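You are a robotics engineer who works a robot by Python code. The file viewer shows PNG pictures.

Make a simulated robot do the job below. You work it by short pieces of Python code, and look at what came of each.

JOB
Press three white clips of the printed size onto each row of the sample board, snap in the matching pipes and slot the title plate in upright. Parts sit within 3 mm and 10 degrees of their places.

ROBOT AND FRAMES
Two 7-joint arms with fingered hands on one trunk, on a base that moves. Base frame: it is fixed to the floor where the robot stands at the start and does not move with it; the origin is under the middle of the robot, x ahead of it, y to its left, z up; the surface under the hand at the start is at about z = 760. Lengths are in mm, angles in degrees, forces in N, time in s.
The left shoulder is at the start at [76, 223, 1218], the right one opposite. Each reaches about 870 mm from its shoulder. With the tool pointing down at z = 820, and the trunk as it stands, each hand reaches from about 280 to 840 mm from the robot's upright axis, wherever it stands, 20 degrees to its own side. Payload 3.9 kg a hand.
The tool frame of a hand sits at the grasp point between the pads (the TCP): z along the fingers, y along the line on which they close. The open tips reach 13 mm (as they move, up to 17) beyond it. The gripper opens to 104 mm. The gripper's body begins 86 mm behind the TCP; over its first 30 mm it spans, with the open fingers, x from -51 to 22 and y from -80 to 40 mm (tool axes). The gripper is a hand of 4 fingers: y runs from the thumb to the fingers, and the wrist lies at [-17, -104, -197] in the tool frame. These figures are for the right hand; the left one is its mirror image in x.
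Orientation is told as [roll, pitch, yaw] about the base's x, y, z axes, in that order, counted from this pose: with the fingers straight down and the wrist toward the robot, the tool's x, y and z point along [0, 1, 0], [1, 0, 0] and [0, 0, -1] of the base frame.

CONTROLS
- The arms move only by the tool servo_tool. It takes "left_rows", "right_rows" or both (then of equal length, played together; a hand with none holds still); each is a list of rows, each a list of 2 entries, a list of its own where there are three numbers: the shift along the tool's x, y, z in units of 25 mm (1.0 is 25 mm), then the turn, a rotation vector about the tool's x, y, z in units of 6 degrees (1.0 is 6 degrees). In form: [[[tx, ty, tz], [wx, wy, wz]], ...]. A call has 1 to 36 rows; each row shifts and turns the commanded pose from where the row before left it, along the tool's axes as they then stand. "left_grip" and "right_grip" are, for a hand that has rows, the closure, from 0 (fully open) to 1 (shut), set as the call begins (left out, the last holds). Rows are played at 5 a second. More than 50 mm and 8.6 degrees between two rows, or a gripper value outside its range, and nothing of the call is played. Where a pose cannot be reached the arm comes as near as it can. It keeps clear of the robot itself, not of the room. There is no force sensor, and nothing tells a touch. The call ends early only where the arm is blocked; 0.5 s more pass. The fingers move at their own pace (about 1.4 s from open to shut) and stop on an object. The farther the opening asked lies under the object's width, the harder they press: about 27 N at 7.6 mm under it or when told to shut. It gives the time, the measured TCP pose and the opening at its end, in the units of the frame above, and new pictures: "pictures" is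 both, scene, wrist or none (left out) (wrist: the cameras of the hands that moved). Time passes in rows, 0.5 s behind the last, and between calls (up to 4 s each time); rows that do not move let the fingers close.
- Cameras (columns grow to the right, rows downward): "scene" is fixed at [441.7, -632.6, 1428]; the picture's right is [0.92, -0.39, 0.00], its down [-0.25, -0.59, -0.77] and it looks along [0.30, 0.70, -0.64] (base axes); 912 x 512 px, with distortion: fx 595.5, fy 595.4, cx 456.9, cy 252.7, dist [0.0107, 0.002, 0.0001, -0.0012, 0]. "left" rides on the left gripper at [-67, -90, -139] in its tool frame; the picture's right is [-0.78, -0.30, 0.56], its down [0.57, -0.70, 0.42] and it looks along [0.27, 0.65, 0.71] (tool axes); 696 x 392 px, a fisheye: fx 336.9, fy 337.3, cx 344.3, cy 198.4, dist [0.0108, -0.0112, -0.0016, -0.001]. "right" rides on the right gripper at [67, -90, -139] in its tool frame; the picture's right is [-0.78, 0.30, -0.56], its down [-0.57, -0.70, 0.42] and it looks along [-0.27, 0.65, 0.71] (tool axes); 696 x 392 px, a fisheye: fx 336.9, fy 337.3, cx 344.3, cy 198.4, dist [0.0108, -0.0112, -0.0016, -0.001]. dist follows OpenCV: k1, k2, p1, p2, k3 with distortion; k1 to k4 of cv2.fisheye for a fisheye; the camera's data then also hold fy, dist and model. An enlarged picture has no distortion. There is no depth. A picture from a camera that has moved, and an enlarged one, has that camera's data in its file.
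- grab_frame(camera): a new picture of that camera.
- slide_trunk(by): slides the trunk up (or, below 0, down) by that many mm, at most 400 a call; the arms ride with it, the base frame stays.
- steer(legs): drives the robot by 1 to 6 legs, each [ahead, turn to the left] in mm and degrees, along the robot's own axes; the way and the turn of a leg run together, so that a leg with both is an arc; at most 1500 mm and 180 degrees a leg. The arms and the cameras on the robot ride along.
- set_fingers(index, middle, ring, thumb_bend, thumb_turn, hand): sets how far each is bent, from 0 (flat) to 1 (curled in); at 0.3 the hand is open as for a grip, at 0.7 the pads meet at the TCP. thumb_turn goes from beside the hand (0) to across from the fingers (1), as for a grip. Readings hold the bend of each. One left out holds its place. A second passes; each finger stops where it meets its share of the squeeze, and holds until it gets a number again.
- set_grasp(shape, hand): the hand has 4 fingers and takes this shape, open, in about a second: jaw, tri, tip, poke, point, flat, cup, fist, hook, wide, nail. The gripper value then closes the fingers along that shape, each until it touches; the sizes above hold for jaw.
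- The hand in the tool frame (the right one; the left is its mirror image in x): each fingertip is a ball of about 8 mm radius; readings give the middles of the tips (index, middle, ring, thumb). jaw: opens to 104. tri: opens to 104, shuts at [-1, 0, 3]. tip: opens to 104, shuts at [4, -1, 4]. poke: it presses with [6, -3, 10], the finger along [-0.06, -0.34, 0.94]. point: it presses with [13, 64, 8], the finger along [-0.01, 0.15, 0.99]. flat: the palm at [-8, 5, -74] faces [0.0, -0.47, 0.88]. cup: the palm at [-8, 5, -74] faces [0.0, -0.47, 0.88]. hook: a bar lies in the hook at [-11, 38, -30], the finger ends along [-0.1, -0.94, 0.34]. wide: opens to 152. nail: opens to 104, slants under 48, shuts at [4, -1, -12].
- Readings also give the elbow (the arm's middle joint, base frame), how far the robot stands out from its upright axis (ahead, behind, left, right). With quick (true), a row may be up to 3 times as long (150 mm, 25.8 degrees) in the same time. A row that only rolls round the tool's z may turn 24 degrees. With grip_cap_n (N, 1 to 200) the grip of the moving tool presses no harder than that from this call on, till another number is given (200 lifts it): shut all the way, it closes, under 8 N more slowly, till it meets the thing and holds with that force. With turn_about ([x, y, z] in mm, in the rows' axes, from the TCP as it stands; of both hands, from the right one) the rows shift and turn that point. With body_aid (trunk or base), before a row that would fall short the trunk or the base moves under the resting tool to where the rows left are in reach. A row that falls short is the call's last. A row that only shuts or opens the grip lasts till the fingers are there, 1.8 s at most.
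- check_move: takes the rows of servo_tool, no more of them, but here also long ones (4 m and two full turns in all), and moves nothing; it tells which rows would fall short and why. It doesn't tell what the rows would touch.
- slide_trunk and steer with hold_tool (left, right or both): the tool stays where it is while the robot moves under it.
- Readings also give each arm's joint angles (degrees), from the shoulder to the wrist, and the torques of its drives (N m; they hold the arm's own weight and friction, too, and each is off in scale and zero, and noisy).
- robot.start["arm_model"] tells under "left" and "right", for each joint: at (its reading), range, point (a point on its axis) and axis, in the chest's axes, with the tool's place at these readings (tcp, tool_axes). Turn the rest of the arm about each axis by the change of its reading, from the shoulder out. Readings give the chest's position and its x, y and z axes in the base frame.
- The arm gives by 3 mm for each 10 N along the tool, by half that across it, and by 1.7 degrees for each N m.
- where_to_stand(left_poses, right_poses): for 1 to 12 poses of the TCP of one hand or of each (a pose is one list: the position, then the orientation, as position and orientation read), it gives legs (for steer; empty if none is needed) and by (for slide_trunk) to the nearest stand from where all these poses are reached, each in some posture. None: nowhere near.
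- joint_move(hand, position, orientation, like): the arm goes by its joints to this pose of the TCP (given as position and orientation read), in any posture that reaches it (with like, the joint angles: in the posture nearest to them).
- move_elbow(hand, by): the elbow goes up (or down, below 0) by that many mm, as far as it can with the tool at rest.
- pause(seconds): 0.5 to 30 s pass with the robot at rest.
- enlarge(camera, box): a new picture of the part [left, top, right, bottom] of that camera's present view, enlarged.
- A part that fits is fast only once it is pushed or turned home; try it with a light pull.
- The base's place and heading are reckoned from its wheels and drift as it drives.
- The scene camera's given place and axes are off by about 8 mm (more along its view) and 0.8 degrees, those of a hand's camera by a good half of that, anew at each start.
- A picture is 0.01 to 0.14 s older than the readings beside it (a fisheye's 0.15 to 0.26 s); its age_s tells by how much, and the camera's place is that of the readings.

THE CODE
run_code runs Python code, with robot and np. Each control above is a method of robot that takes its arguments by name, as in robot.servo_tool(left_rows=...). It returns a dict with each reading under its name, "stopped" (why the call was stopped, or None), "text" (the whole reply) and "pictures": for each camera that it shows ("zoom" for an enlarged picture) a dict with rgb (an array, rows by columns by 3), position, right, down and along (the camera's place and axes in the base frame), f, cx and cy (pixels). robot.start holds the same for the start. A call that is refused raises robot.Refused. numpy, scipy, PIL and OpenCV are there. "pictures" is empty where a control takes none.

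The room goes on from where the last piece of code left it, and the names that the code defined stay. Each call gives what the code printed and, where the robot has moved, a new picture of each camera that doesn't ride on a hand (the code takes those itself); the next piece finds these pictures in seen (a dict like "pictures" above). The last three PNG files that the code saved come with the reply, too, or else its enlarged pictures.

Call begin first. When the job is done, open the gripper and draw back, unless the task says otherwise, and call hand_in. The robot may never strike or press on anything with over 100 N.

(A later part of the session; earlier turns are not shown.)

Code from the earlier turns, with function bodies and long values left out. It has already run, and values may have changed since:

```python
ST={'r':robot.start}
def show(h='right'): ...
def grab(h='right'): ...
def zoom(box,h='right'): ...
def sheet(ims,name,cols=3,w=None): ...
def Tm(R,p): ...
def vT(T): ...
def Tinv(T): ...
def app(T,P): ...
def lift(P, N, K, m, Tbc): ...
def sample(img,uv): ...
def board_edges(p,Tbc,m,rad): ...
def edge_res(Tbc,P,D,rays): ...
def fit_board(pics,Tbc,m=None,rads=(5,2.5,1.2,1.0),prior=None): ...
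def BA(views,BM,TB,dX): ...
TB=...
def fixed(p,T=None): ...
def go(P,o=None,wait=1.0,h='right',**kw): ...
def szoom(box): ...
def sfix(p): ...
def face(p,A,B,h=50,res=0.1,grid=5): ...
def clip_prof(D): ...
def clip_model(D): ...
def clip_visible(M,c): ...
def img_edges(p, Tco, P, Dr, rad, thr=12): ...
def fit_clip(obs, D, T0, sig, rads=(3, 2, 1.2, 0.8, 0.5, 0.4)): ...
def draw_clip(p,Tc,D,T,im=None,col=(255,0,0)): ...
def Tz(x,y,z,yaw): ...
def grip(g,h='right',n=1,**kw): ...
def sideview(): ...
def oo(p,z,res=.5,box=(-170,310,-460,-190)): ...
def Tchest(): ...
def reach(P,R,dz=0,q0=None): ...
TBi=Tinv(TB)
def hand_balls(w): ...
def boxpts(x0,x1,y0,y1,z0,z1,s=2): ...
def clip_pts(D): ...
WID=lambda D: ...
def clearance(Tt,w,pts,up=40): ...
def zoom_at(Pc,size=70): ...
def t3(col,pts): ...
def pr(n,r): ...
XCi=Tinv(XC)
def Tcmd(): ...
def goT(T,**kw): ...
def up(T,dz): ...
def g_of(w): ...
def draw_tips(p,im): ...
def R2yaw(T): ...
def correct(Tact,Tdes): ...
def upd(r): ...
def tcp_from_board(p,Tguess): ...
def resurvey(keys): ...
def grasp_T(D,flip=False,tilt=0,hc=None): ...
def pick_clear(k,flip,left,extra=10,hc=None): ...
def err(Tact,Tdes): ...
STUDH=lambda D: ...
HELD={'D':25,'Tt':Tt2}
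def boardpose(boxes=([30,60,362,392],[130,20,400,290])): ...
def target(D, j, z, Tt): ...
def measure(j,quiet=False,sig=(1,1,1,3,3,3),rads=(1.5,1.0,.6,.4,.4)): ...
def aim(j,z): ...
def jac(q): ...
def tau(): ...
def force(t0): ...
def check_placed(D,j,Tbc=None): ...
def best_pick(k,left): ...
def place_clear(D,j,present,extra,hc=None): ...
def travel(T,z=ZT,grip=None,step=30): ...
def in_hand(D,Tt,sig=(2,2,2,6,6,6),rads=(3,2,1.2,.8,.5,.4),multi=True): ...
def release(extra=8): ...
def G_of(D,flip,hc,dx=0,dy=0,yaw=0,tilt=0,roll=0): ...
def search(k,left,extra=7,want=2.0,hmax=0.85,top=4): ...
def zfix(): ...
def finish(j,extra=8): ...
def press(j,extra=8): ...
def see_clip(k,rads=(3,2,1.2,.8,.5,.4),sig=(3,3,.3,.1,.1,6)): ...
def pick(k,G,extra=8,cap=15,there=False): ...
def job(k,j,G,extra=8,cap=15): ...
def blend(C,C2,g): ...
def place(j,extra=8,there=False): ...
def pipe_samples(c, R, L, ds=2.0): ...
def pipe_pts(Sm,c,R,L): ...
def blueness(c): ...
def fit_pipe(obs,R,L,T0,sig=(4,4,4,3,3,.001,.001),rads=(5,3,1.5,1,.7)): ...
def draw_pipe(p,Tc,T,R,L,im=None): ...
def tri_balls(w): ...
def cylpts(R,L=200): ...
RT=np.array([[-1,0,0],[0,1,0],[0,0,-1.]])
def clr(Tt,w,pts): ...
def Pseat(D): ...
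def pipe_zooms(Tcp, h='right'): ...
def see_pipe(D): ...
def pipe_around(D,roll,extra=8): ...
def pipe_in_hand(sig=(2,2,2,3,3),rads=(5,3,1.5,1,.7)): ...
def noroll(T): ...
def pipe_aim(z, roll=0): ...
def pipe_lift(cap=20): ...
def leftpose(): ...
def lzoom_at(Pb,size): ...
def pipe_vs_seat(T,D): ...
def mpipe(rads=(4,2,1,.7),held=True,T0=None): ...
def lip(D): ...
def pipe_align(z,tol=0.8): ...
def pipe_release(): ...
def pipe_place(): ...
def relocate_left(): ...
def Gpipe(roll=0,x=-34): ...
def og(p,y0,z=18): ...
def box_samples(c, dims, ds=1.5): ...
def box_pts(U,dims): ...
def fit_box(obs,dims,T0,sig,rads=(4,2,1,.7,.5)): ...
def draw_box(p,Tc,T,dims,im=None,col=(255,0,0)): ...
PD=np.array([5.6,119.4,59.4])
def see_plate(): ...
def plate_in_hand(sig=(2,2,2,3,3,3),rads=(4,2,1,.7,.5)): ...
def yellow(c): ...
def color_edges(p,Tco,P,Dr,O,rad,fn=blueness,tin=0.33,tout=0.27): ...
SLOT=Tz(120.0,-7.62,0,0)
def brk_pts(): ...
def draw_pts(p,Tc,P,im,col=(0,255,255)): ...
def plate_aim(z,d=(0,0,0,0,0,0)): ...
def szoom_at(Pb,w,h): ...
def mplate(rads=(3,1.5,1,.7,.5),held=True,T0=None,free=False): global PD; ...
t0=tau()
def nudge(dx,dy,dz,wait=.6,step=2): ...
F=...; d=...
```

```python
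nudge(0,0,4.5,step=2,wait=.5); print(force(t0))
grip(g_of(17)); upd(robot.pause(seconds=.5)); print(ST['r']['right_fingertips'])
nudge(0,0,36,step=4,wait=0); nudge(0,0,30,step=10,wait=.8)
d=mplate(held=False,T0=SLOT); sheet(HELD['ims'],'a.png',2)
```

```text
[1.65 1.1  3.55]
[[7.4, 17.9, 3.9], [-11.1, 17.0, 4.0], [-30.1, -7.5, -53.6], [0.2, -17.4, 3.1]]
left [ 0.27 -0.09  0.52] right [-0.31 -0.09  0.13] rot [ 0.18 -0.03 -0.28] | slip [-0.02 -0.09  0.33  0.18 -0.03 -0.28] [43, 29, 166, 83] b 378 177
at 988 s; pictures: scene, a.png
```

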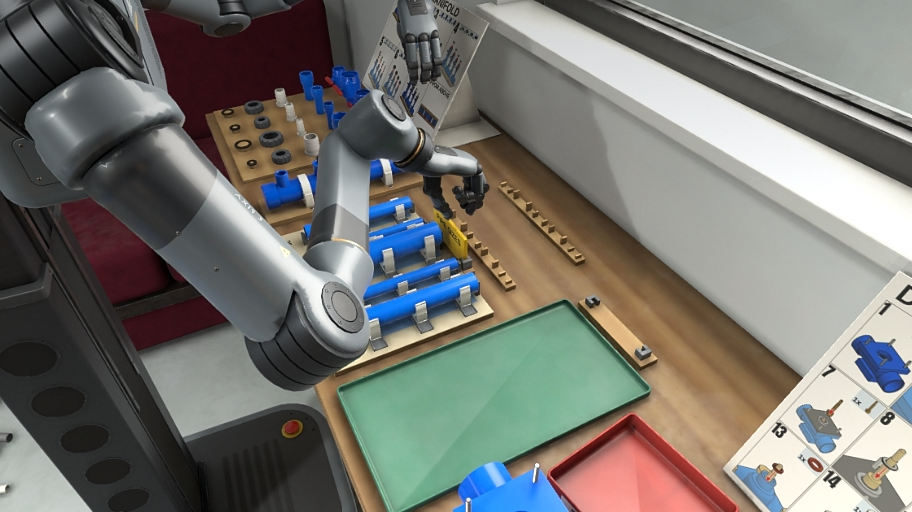

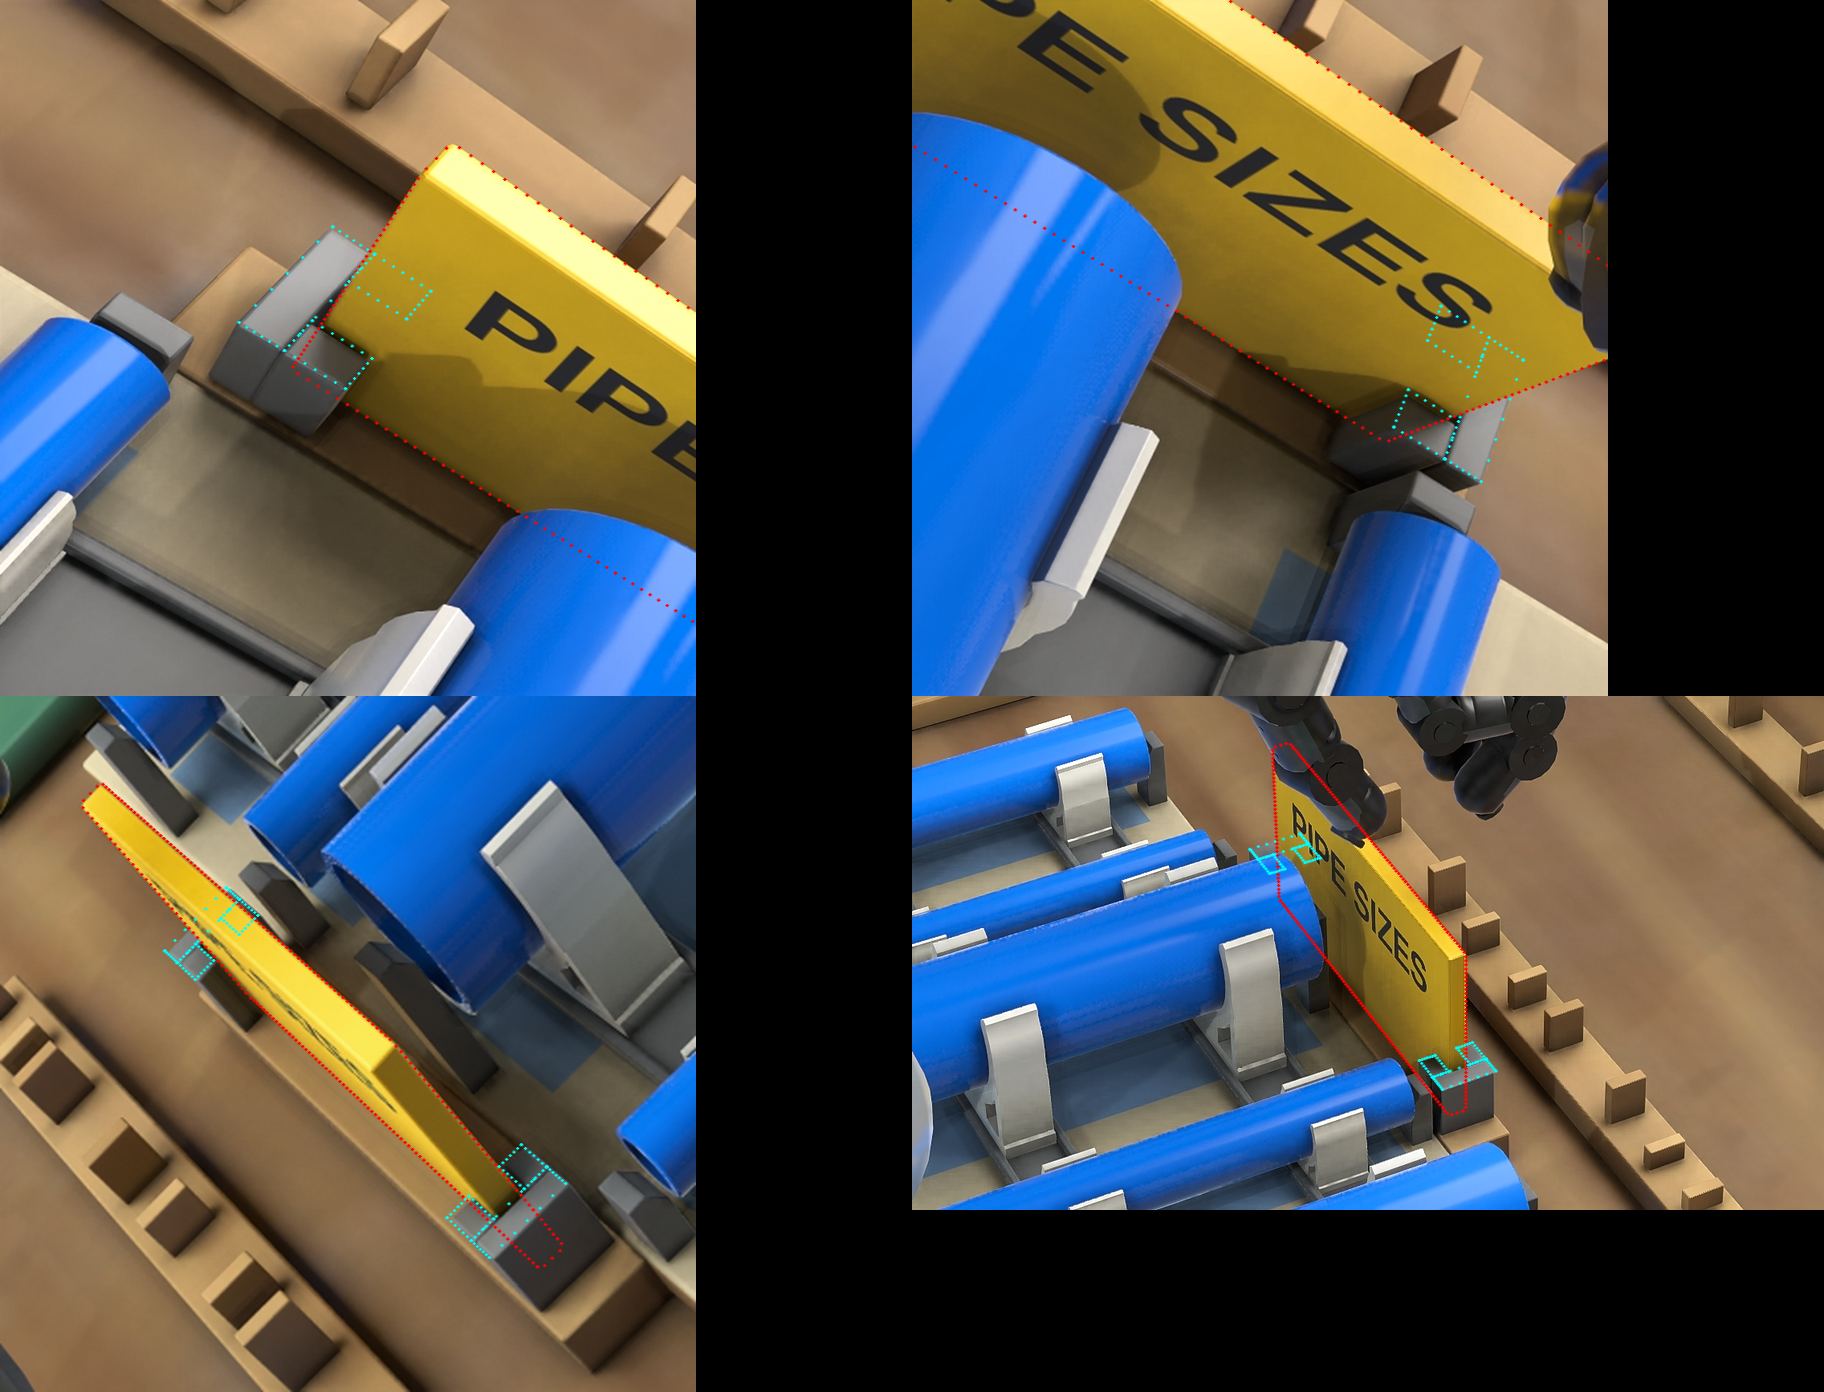

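```python
T_before=HELD['T'].copy()
nudge(0,0,30,step=15,wait=0)
r=upd(robot.set_grasp(shape='poke',hand='right')); upd(robot.pause(seconds=.5)); print(ST['r']['right_fingertips'],ST['r']['right_gripper_width'])
tip=np.array(ST['r']['right_fingertips'][0])
def poke_T(z): return TB@Tz(120.0,-7.6,z+8,0)@Tm(RT,[0,0,0])@Tm(np.eye(3),-tip)
goT(poke_T(115),wait=0); goT(poke_T(70),step=10,wait=.8)
Tbc,nb,e,ps=boardpose(); Tact=TB@Tbc@XCi; tip=np.array(ST['r']['right_fingertips'][0]); print(nb,app(Tbc@XCi,tip),tip)
goT(correct(Tact,poke_T(63)),step=4,wait=.6)
Tbc,nb,e,ps=boardpose(); Tact=TB@Tbc@XCi; print(nb,app(Tbc@XCi,ST['r']['right_fingertips']))
Tlb,_=leftpose(); zl=lzoom_at(np.array([120,-7.6,55]),70); zr=zoom_at(app(Tinv(Tbc),[120,-7.6,58]),130)
sheet([zl,draw_tips(zr,zr['rgb'].copy())],'a.png',2)
```

```text
[[6.3, -12.2, -2.0], [-11.5, -2.5, -45.9], [-30.3, -6.9, -53.0], [17.1, 0.9, -33.7]] 0.0
437 [122.66  -6.05  80.04] [  6.3 -12.2  -2. ]
435 [[119.83  -7.59  71.69]
 [137.47   2.19 115.63]
 [156.24  -2.21 122.82]
 [107.91   2.69 103.52]]
at 998 s; pictures: scene, a.png
```

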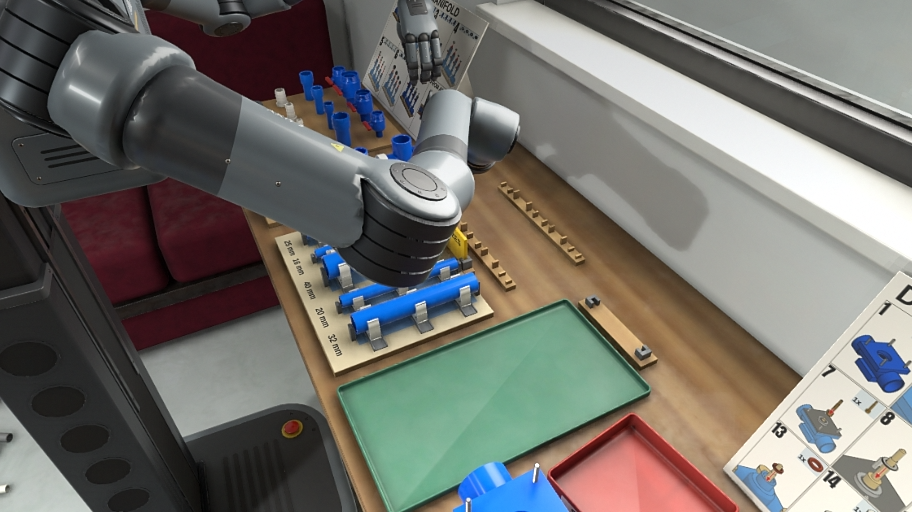

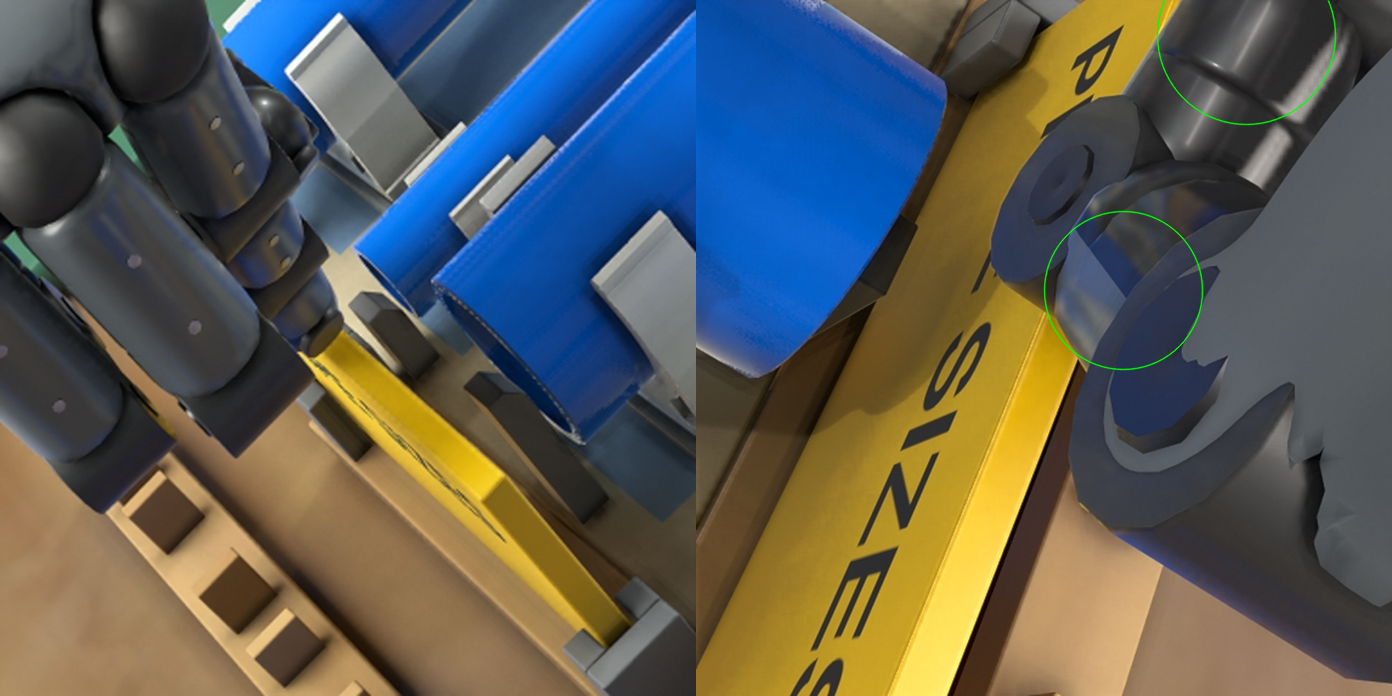

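```python
nudge(0,0,50,step=15,wait=0)
upd(robot.set_grasp(shape='jaw',hand='right')); grip(0.0); upd(robot.pause(seconds=.5)); print(ST['r']['right_fingertips'])
upd(robot.set_grasp(shape='poke',hand='right')); upd(robot.pause(seconds=1.5)); print(ST['r']['right_fingertips'],ST['r']['right_bend'])
zl=lzoom_at(np.array([120,-7.6,130]),110); zr=zoom([270,160,440,330]); sheet([zl,zr],'a.png',2,500)
```

```text
[[12.1, 58.0, 3.2], [-11.1, 59.3, 4.0], [-35.5, 59.1, -0.6], [0.1, -59.9, 1.2]]
[[6.2, 0.3, 3.4], [-11.0, -2.3, -45.4], [-30.2, -7.4, -53.5], [7.6, -3.3, -40.1]] [0.72, 0.93, 0.95, 1.0, 1.0]
at 1004 s; pictures: scene, a.png
```

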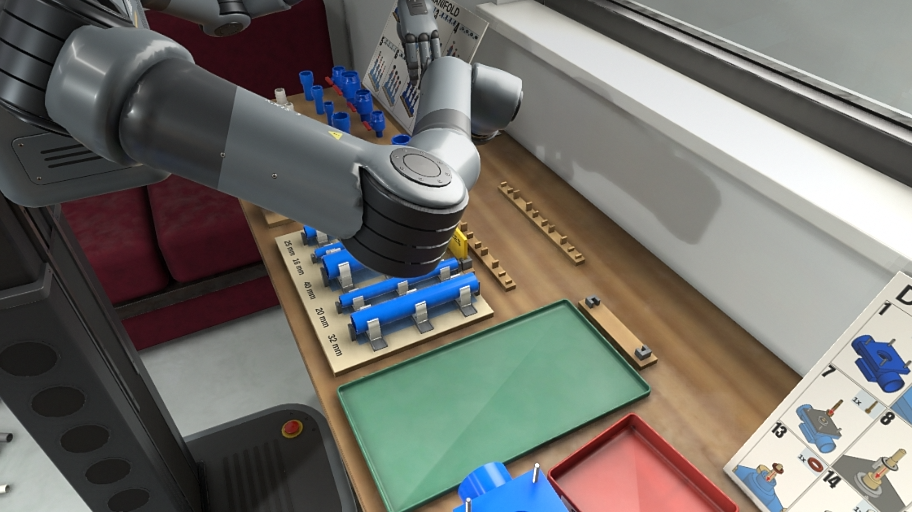

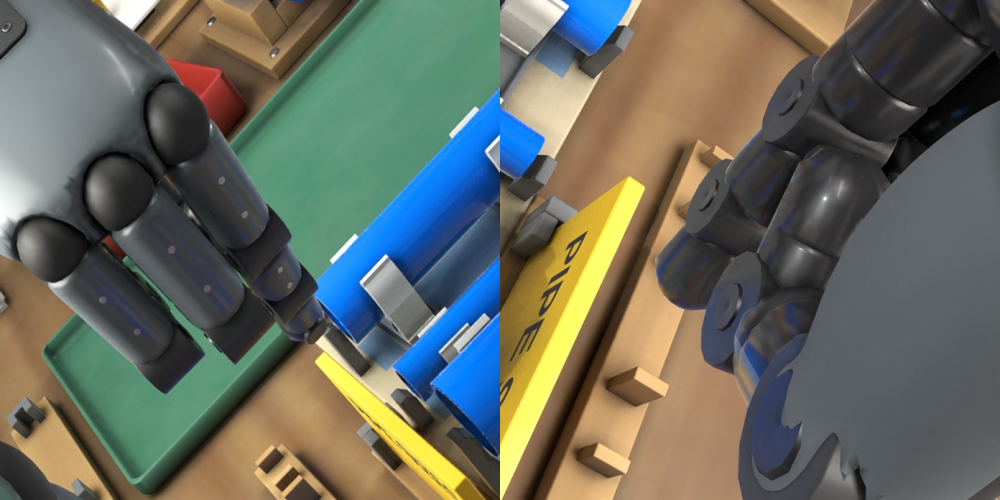

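```python
r=robot.pause(seconds=0.5); upd(r)
print(r['text'])
from PIL import Image
a=robot.grab_frame(camera='scene')['pictures']['scene']['rgb']; Image.fromarray(a).save('a.png')
b=robot.grab_frame(camera='right')['pictures']['right']['rgb']; Image.fromarray(b).save('b.png')
```

```text
time: 1004.2
left_position: [784.7, 430.5, 967.1]
left_orientation: [0.1, 0.0, -95.1]
left_gripper_width: 31.9
left_shape: jaw
left_bend: [0.58, 0.58, 0.58, 0.58, 1.0]
left_fingertips: [[-9.3, 22.9, 4.2], [11.1, 24.1, 3.0], [31.8, 24.2, -0.1], [-0.1, -24.1, 2.8]]
left_joint angles: [31.4, 48.8, -12.2, 89.0, 91.5, -99.0, -69.6]
left_joint torques: [15.36, 9.88, 7.78, 4.91, 0.07, 0.15, -0.03]
left_elbow: [463.6, 556.9, 1100.3]
right_position: [739.5, 136.8, 892.1]
right_orientation: [-0.4, 0.1, 94.7]
right_gripper_width: 0.0
right_shape: poke
right_bend: [0.72, 0.93, 0.95, 1.0, 1.0]
right_fingertips: [[6.2, 0.3, 3.4], [-11.0, -2.3, -45.4], [-30.2, -7.4, -53.5], [7.6, -3.3, -40.1]]
right_joint angles: [53.1, 47.0, -64.6, 105.0, 87.6, -54.3, -35.2]
right_joint torques: [16.79, 4.56, 8.11, 2.65, -0.35, 0.51, 0.06]
right_elbow: [555.4, -240.5, 1145.5]
trunk travel left (down, up): [-695.0, 245.0]
robot x, y, heading: [240.5, 132.8, 1.3]
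stands out: [629.0, 235.0, 497.0, 447.0]
chest position: [238.5, 130.1, 1241.8]
chest axes: [[0.9997, 0.0232, -0.0002], [-0.0232, 0.9997, -0.0001], [0.0002, 0.0001, 1.0]]
at 1004 s; pictures: scene, a.png, b.png
```

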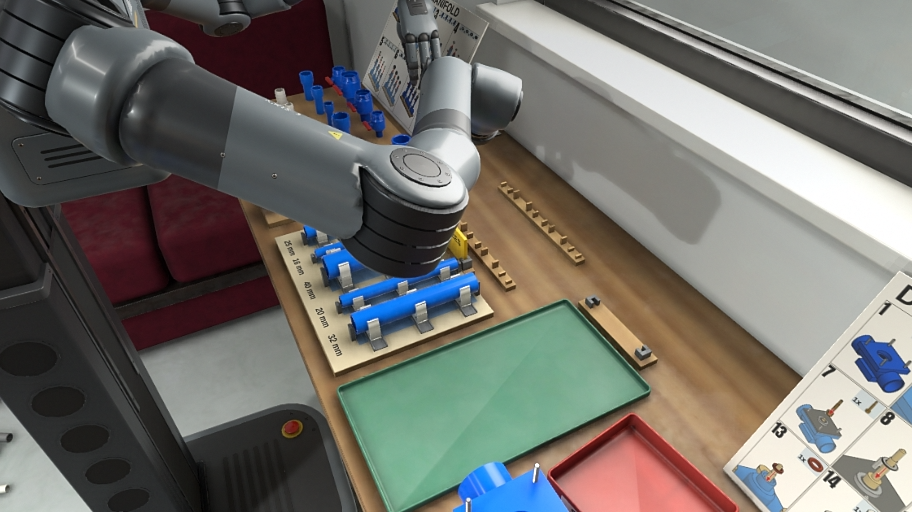

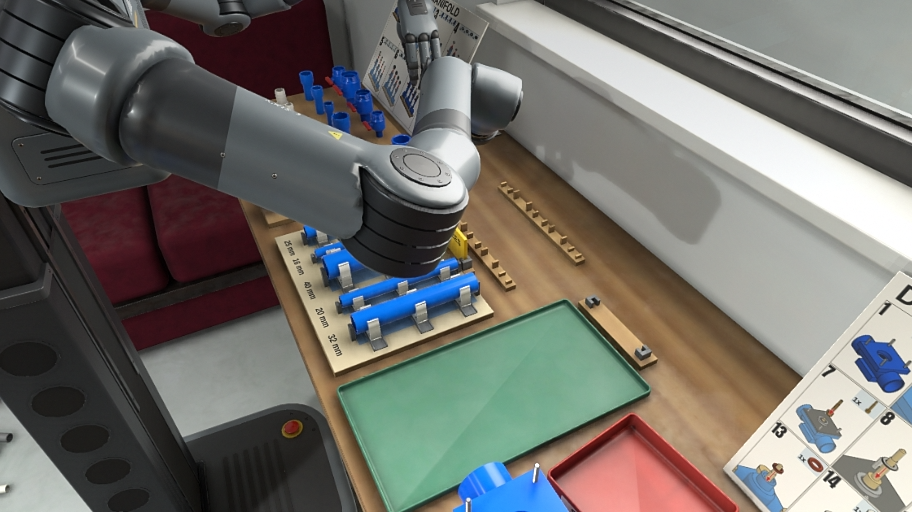

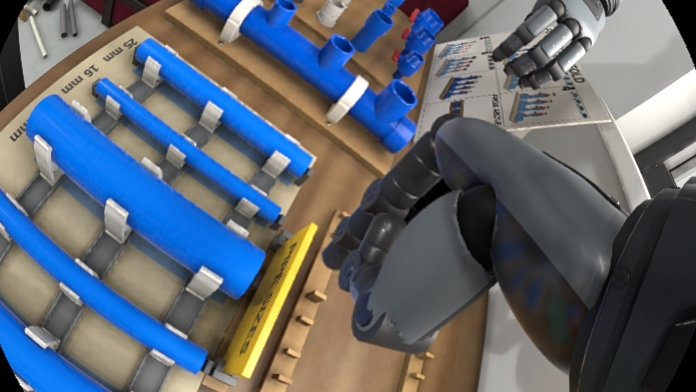

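```python
tip=np.array(ST['r']['right_fingertips'][0])
goT(poke_T(72))
Tbc,n,e,ps=boardpose(); Tact=TB@Tbc@XCi
print(n,e, 'tip in board', app(TBi@Tact,tip))
goT(correct(Tact,poke_T(63)))
Tbc,n,e,ps=boardpose(); Tact=TB@Tbc@XCi
print(n,e, 'tip in board', app(TBi@Tact,tip))
print(vT(SLOT),PD)
d=mplate(held=False,T0=SLOT)
sheet(HELD['ims'],'a.png',2,800)
```

```text
496 0.16317770818474742 tip in board [122.69  -7.8   82.79]
482 0.17094364321117855 tip in board [121.08  -6.44  71.11]
[120.    -7.62   0.     0.     0.     0.  ] [  5.7  119.16  59.3 ]
left [0.24 2.27 1.22] right [-0.3   2.28 -0.12] rot [ 0.64  0.07 -0.26] | slip [-0.03  2.27  0.55  0.64  0.07 -0.26] [11, 28, 99, 40] b 505 150
at 1008 s; pictures: scene, a.png
```

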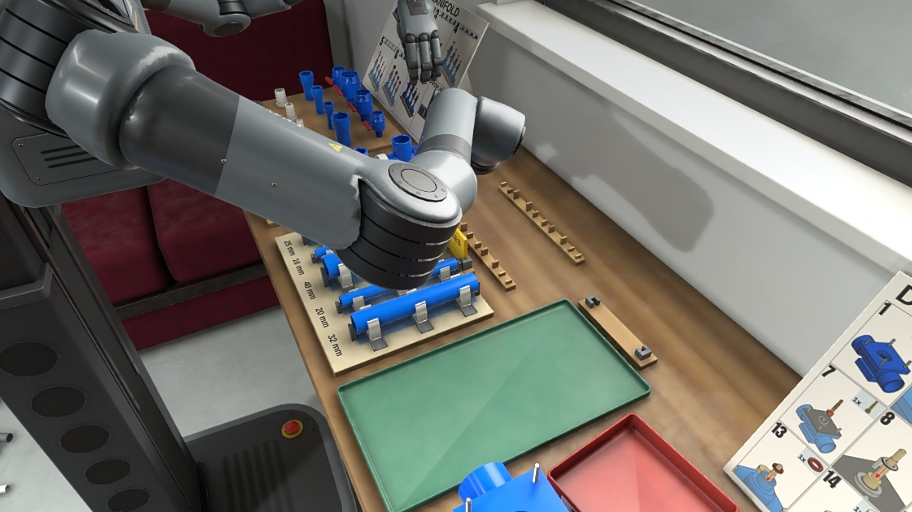

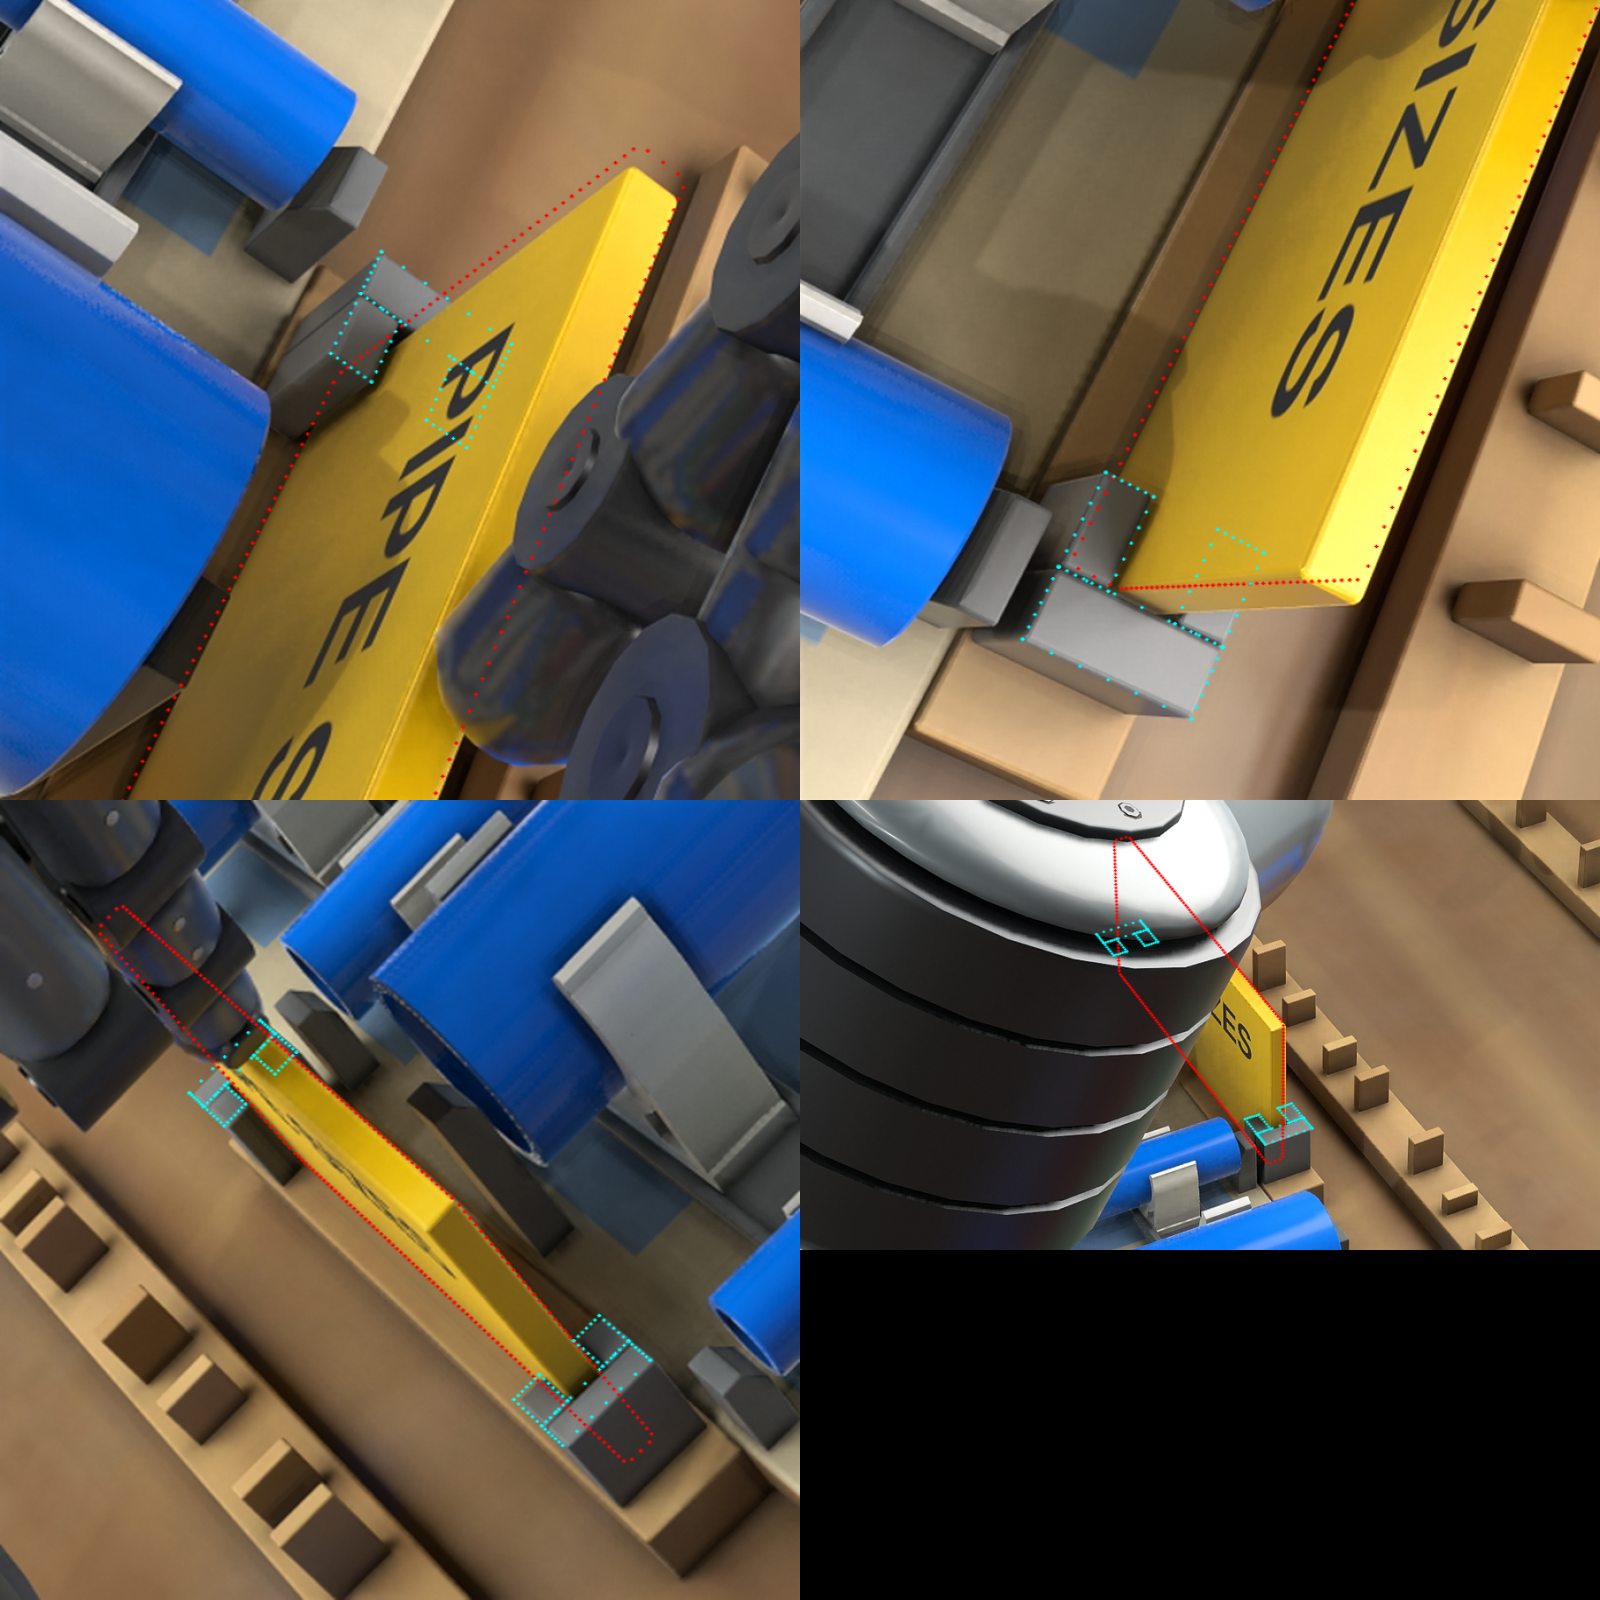

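```python
nudge(-1.0,-0.5,0)
nudge(0,0,-1.5)
t0=tau()
Tbc,n,e,ps=boardpose(); print('tip',app(Tbc@XCi,tip))
for i in range(7):
    nudge(0,0,-2.5)
    F=force(t0)
    Tbc,n,e,ps=boardpose()
    tp=np.array(ST['r']['right_fingertips'][0])
    print(i,F,'tip',app(Tbc@XCi,tp),tp,n,ST['r']['stopped'])
    p=app(Tbc@XCi,tp)
    if F[2]>22 or abs(p[0]-120)>2.2 or abs(F[0])>9 or abs(F[1])>12: break
sheet([grab('right')['rgb'],grab('left')['rgb']],'a.png',2,900) if False else None
d=mplate(held=False,T0=SLOT,rads=(1.5,1,.7,.5))
sheet(HELD['ims'],'a.png',2,800)
```

```text
tip [119.13  -6.34  69.72]
0 [-0.15  0.36  2.65] tip [119.19  -6.9   68.89] [ 6.5 -0.6  2.4] 472 None
1 [ 0.21 -0.17  3.65] tip [119.44  -7.67  67.78] [ 6.5 -0.6  2.4] 472 None
2 [ 0.46 -0.51  7.06] tip [119.15  -7.05  67.76] [ 6.5 -0.6  2.4] 473 None
3 [-0.05 -1.08 13.76] tip [119.35  -7.24  67.55] [ 6.6 -1.8  2.5] 473 None
4 [-0.15 -1.22 17.87] tip [117.75  -5.98  68.01] [ 7.7 -0.7  2.1] 475 None
left [0.43 0.44 1.05] right [-0.16  0.44  0.23] rot [ 0.39 -0.57 -0.28] | slip [ 0.13  0.44  0.64  0.39 -0.57 -0.28] [46, 7, 94, 60] b 502 151
at 1017 s; pictures: scene, a.png
```

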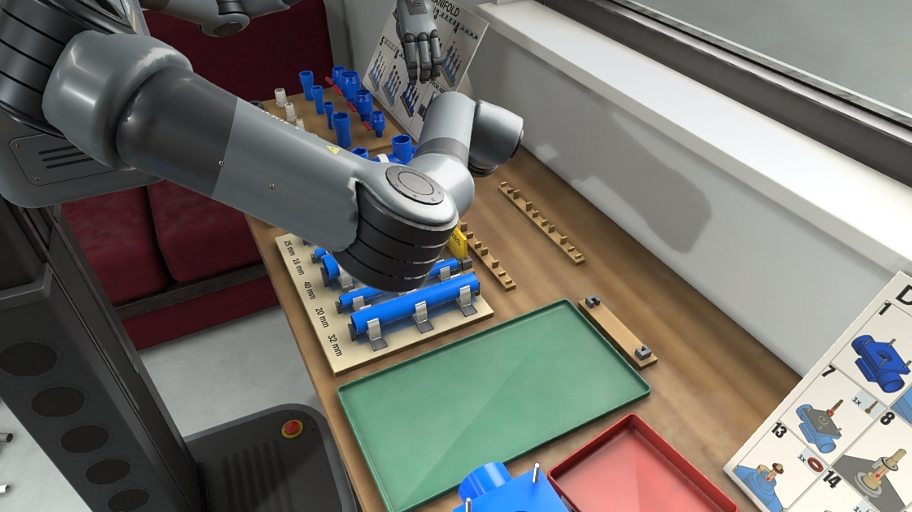

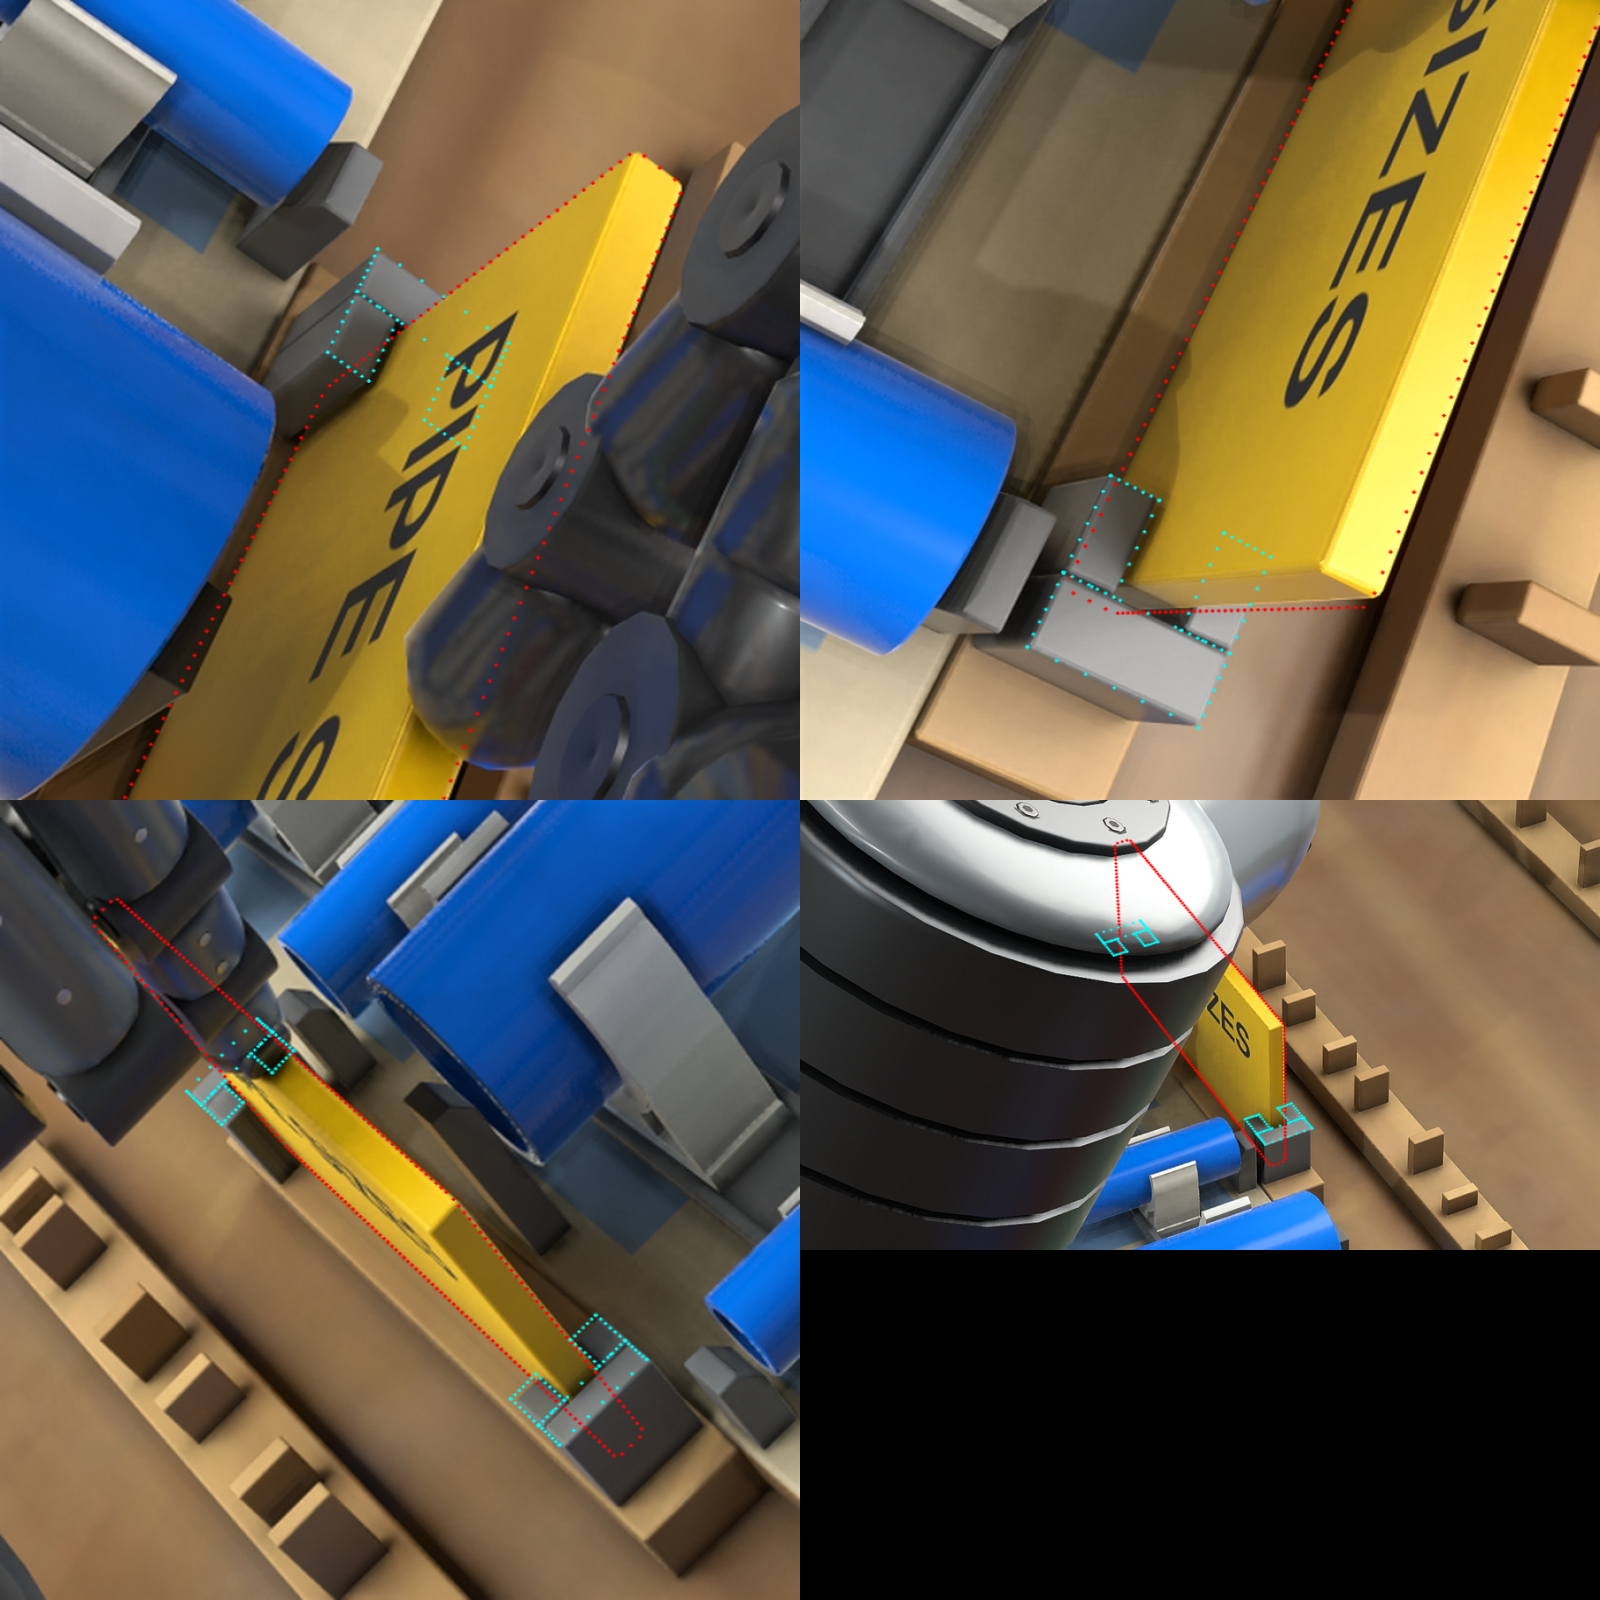

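```python
for i in range(2):
    nudge(1.0,0,-2.5)
    F=force(t0)
    Tbc,n,e,ps=boardpose()
    tp=np.array(ST['r']['right_fingertips'][0]); p=app(Tbc@XCi,tp)
    print(i,F,'tip',p,tp,n,ST['r']['stopped'])
    if F[2]>26 or abs(p[0]-120)>3 or abs(F[0])>9 or abs(F[1])>12: break
nudge(-1,0,14)
print(force(t0))
nudge(0,0,45,step=10)
d=mplate(held=False,T0=SLOT,rads=(1.5,1,.7,.5))
sheet(HELD['ims'],'a.png',2,800)
```

```text
0 [-0.84 -3.04 22.75] tip [119.2   -7.09  67.18] [ 6.9 -1.6  2.8] 475 None
1 [-1.75 -4.77 26.34] tip [119.84  -7.35  67.11] [ 6.5 -0.9  2.9] 478 None
[-0.5   0.85  5.61]
left [ 0.38 -1.4   1.57] right [-0.   -1.4   1.48] rot [ 0.04 -0.05 -0.18] | slip [ 0.19 -1.4   1.52  0.04 -0.05 -0.18] [74, 54, 160, 13] b 565 182
at 1025 s; pictures: scene, a.png
```

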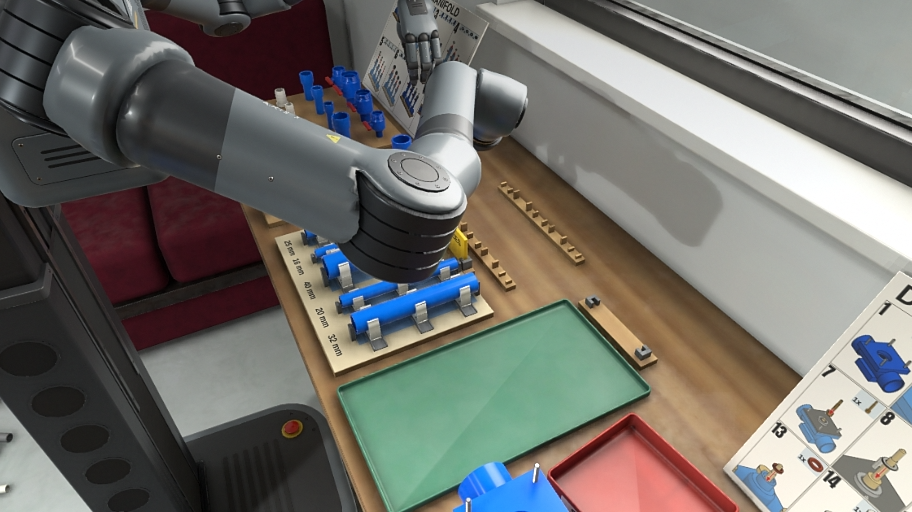

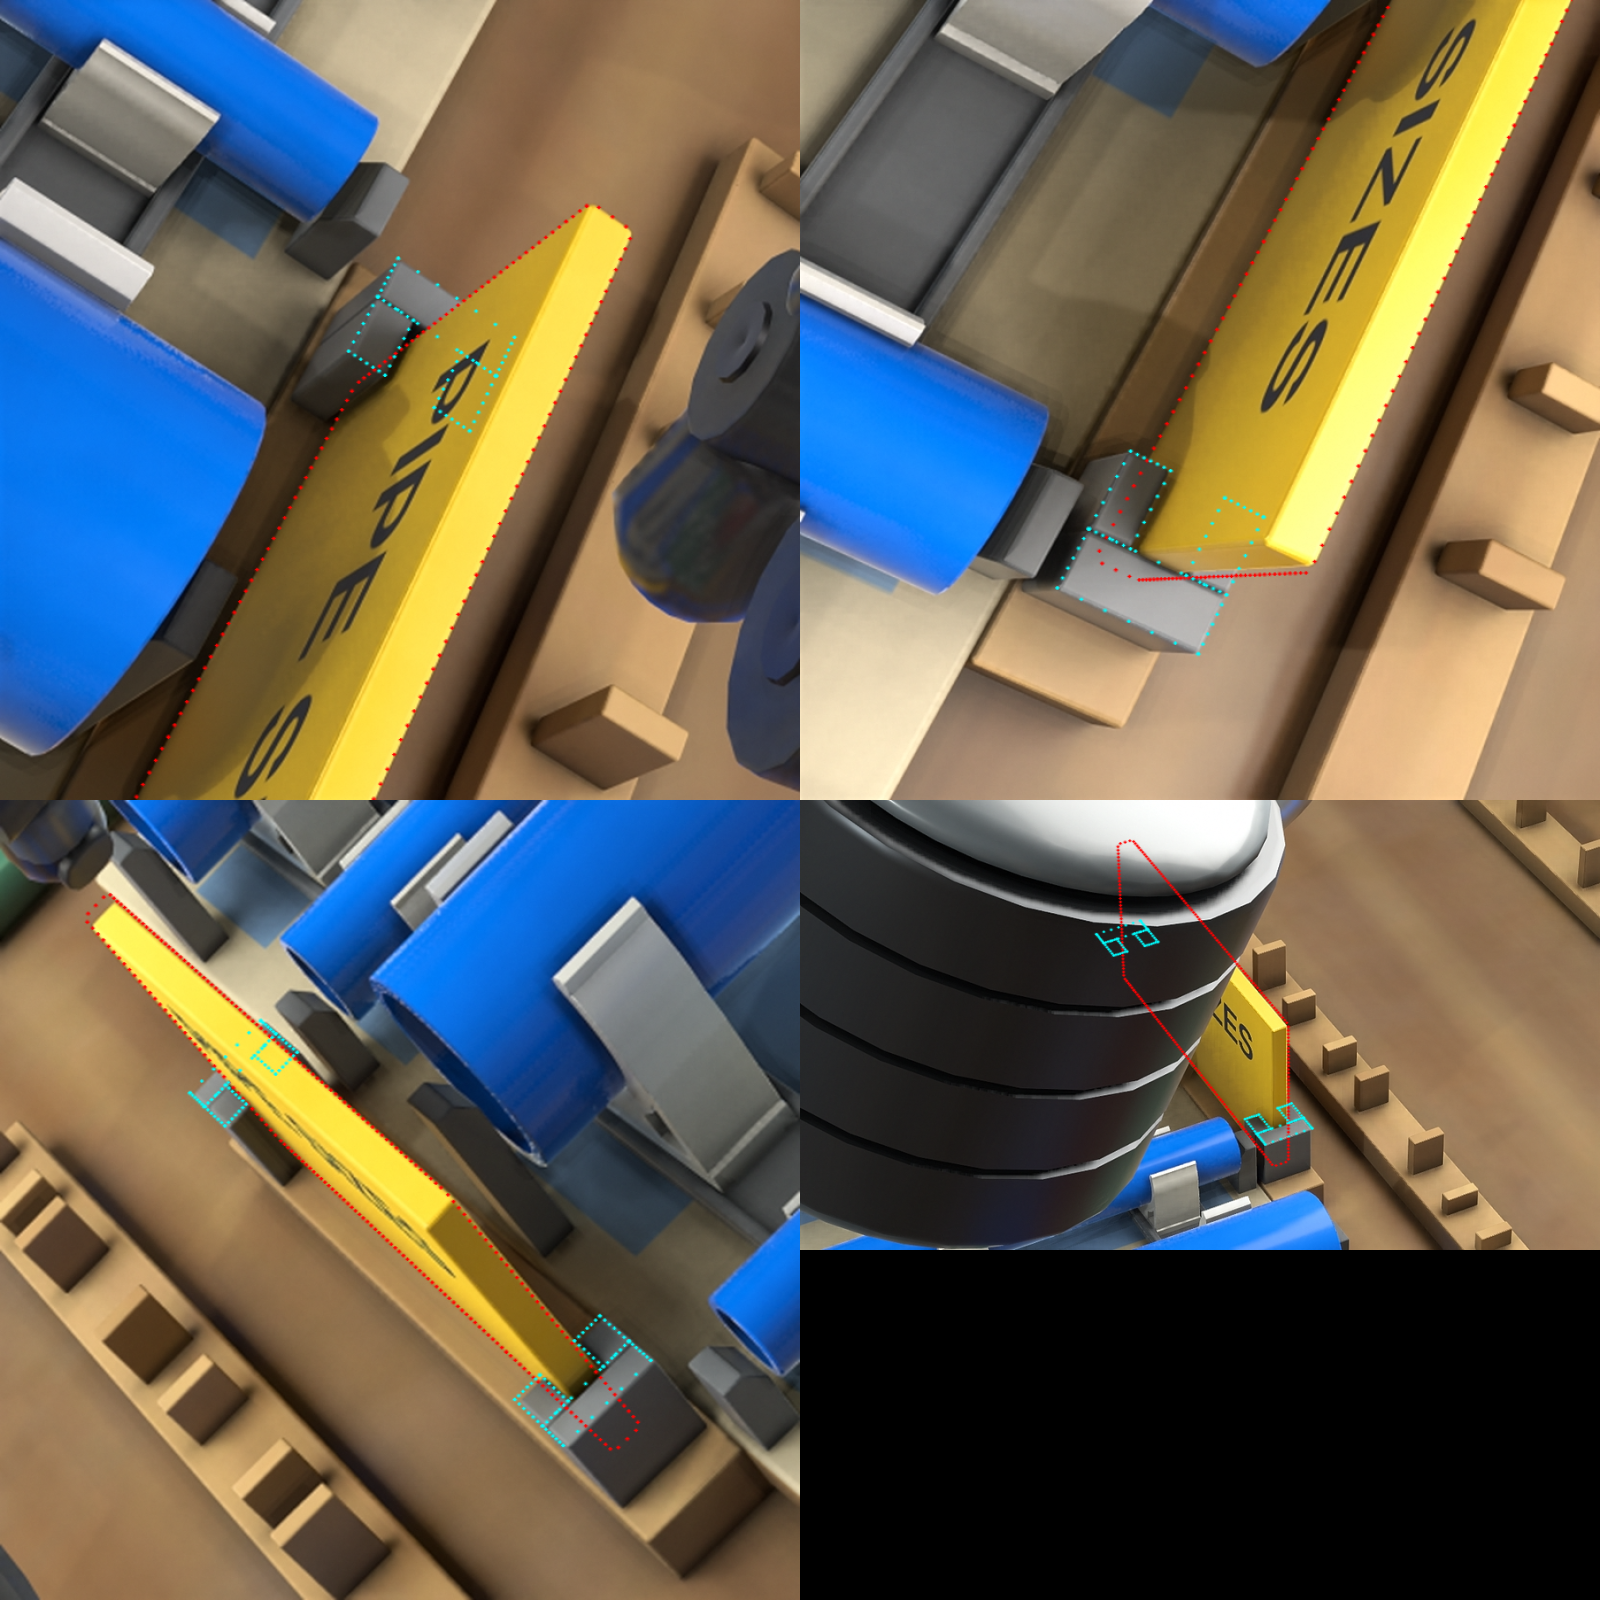

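```python
d=mplate(held=False,T0=SLOT)
nudge(0,0,60,step=15)
r=robot.set_grasp(shape='jaw',hand='right'); upd(r)
grip(0)
show('right')
d=mplate(held=False,T0=SLOT)
sheet(HELD['ims'],'a.png',2,800)
```

```text
left [ 0.38 -1.34  1.58] right [ 0.01 -1.34  1.34] rot [ 0.11 -0.04 -0.18] | slip [ 0.2  -1.34  1.46  0.11 -0.04 -0.18] [74, 55, 161, 11] b 557 181
right 1027.6 [742.4, 127.2, 947.1] [-0.1, -0.1, 94.8] w 103.6 q [56.1, 51.4, -60.9, 109.4, 92.4, -58.2, -33.3]
left [ 0.42 -0.45  2.3 ] right [-0.02 -0.43  0.15] rot [ 1.03  0.04 -0.21] | slip [ 0.2  -0.44  1.23  1.03  0.04 -0.21] [81, 30, 161, 31] b 561 170
at 1028 s; pictures: scene, a.png
```

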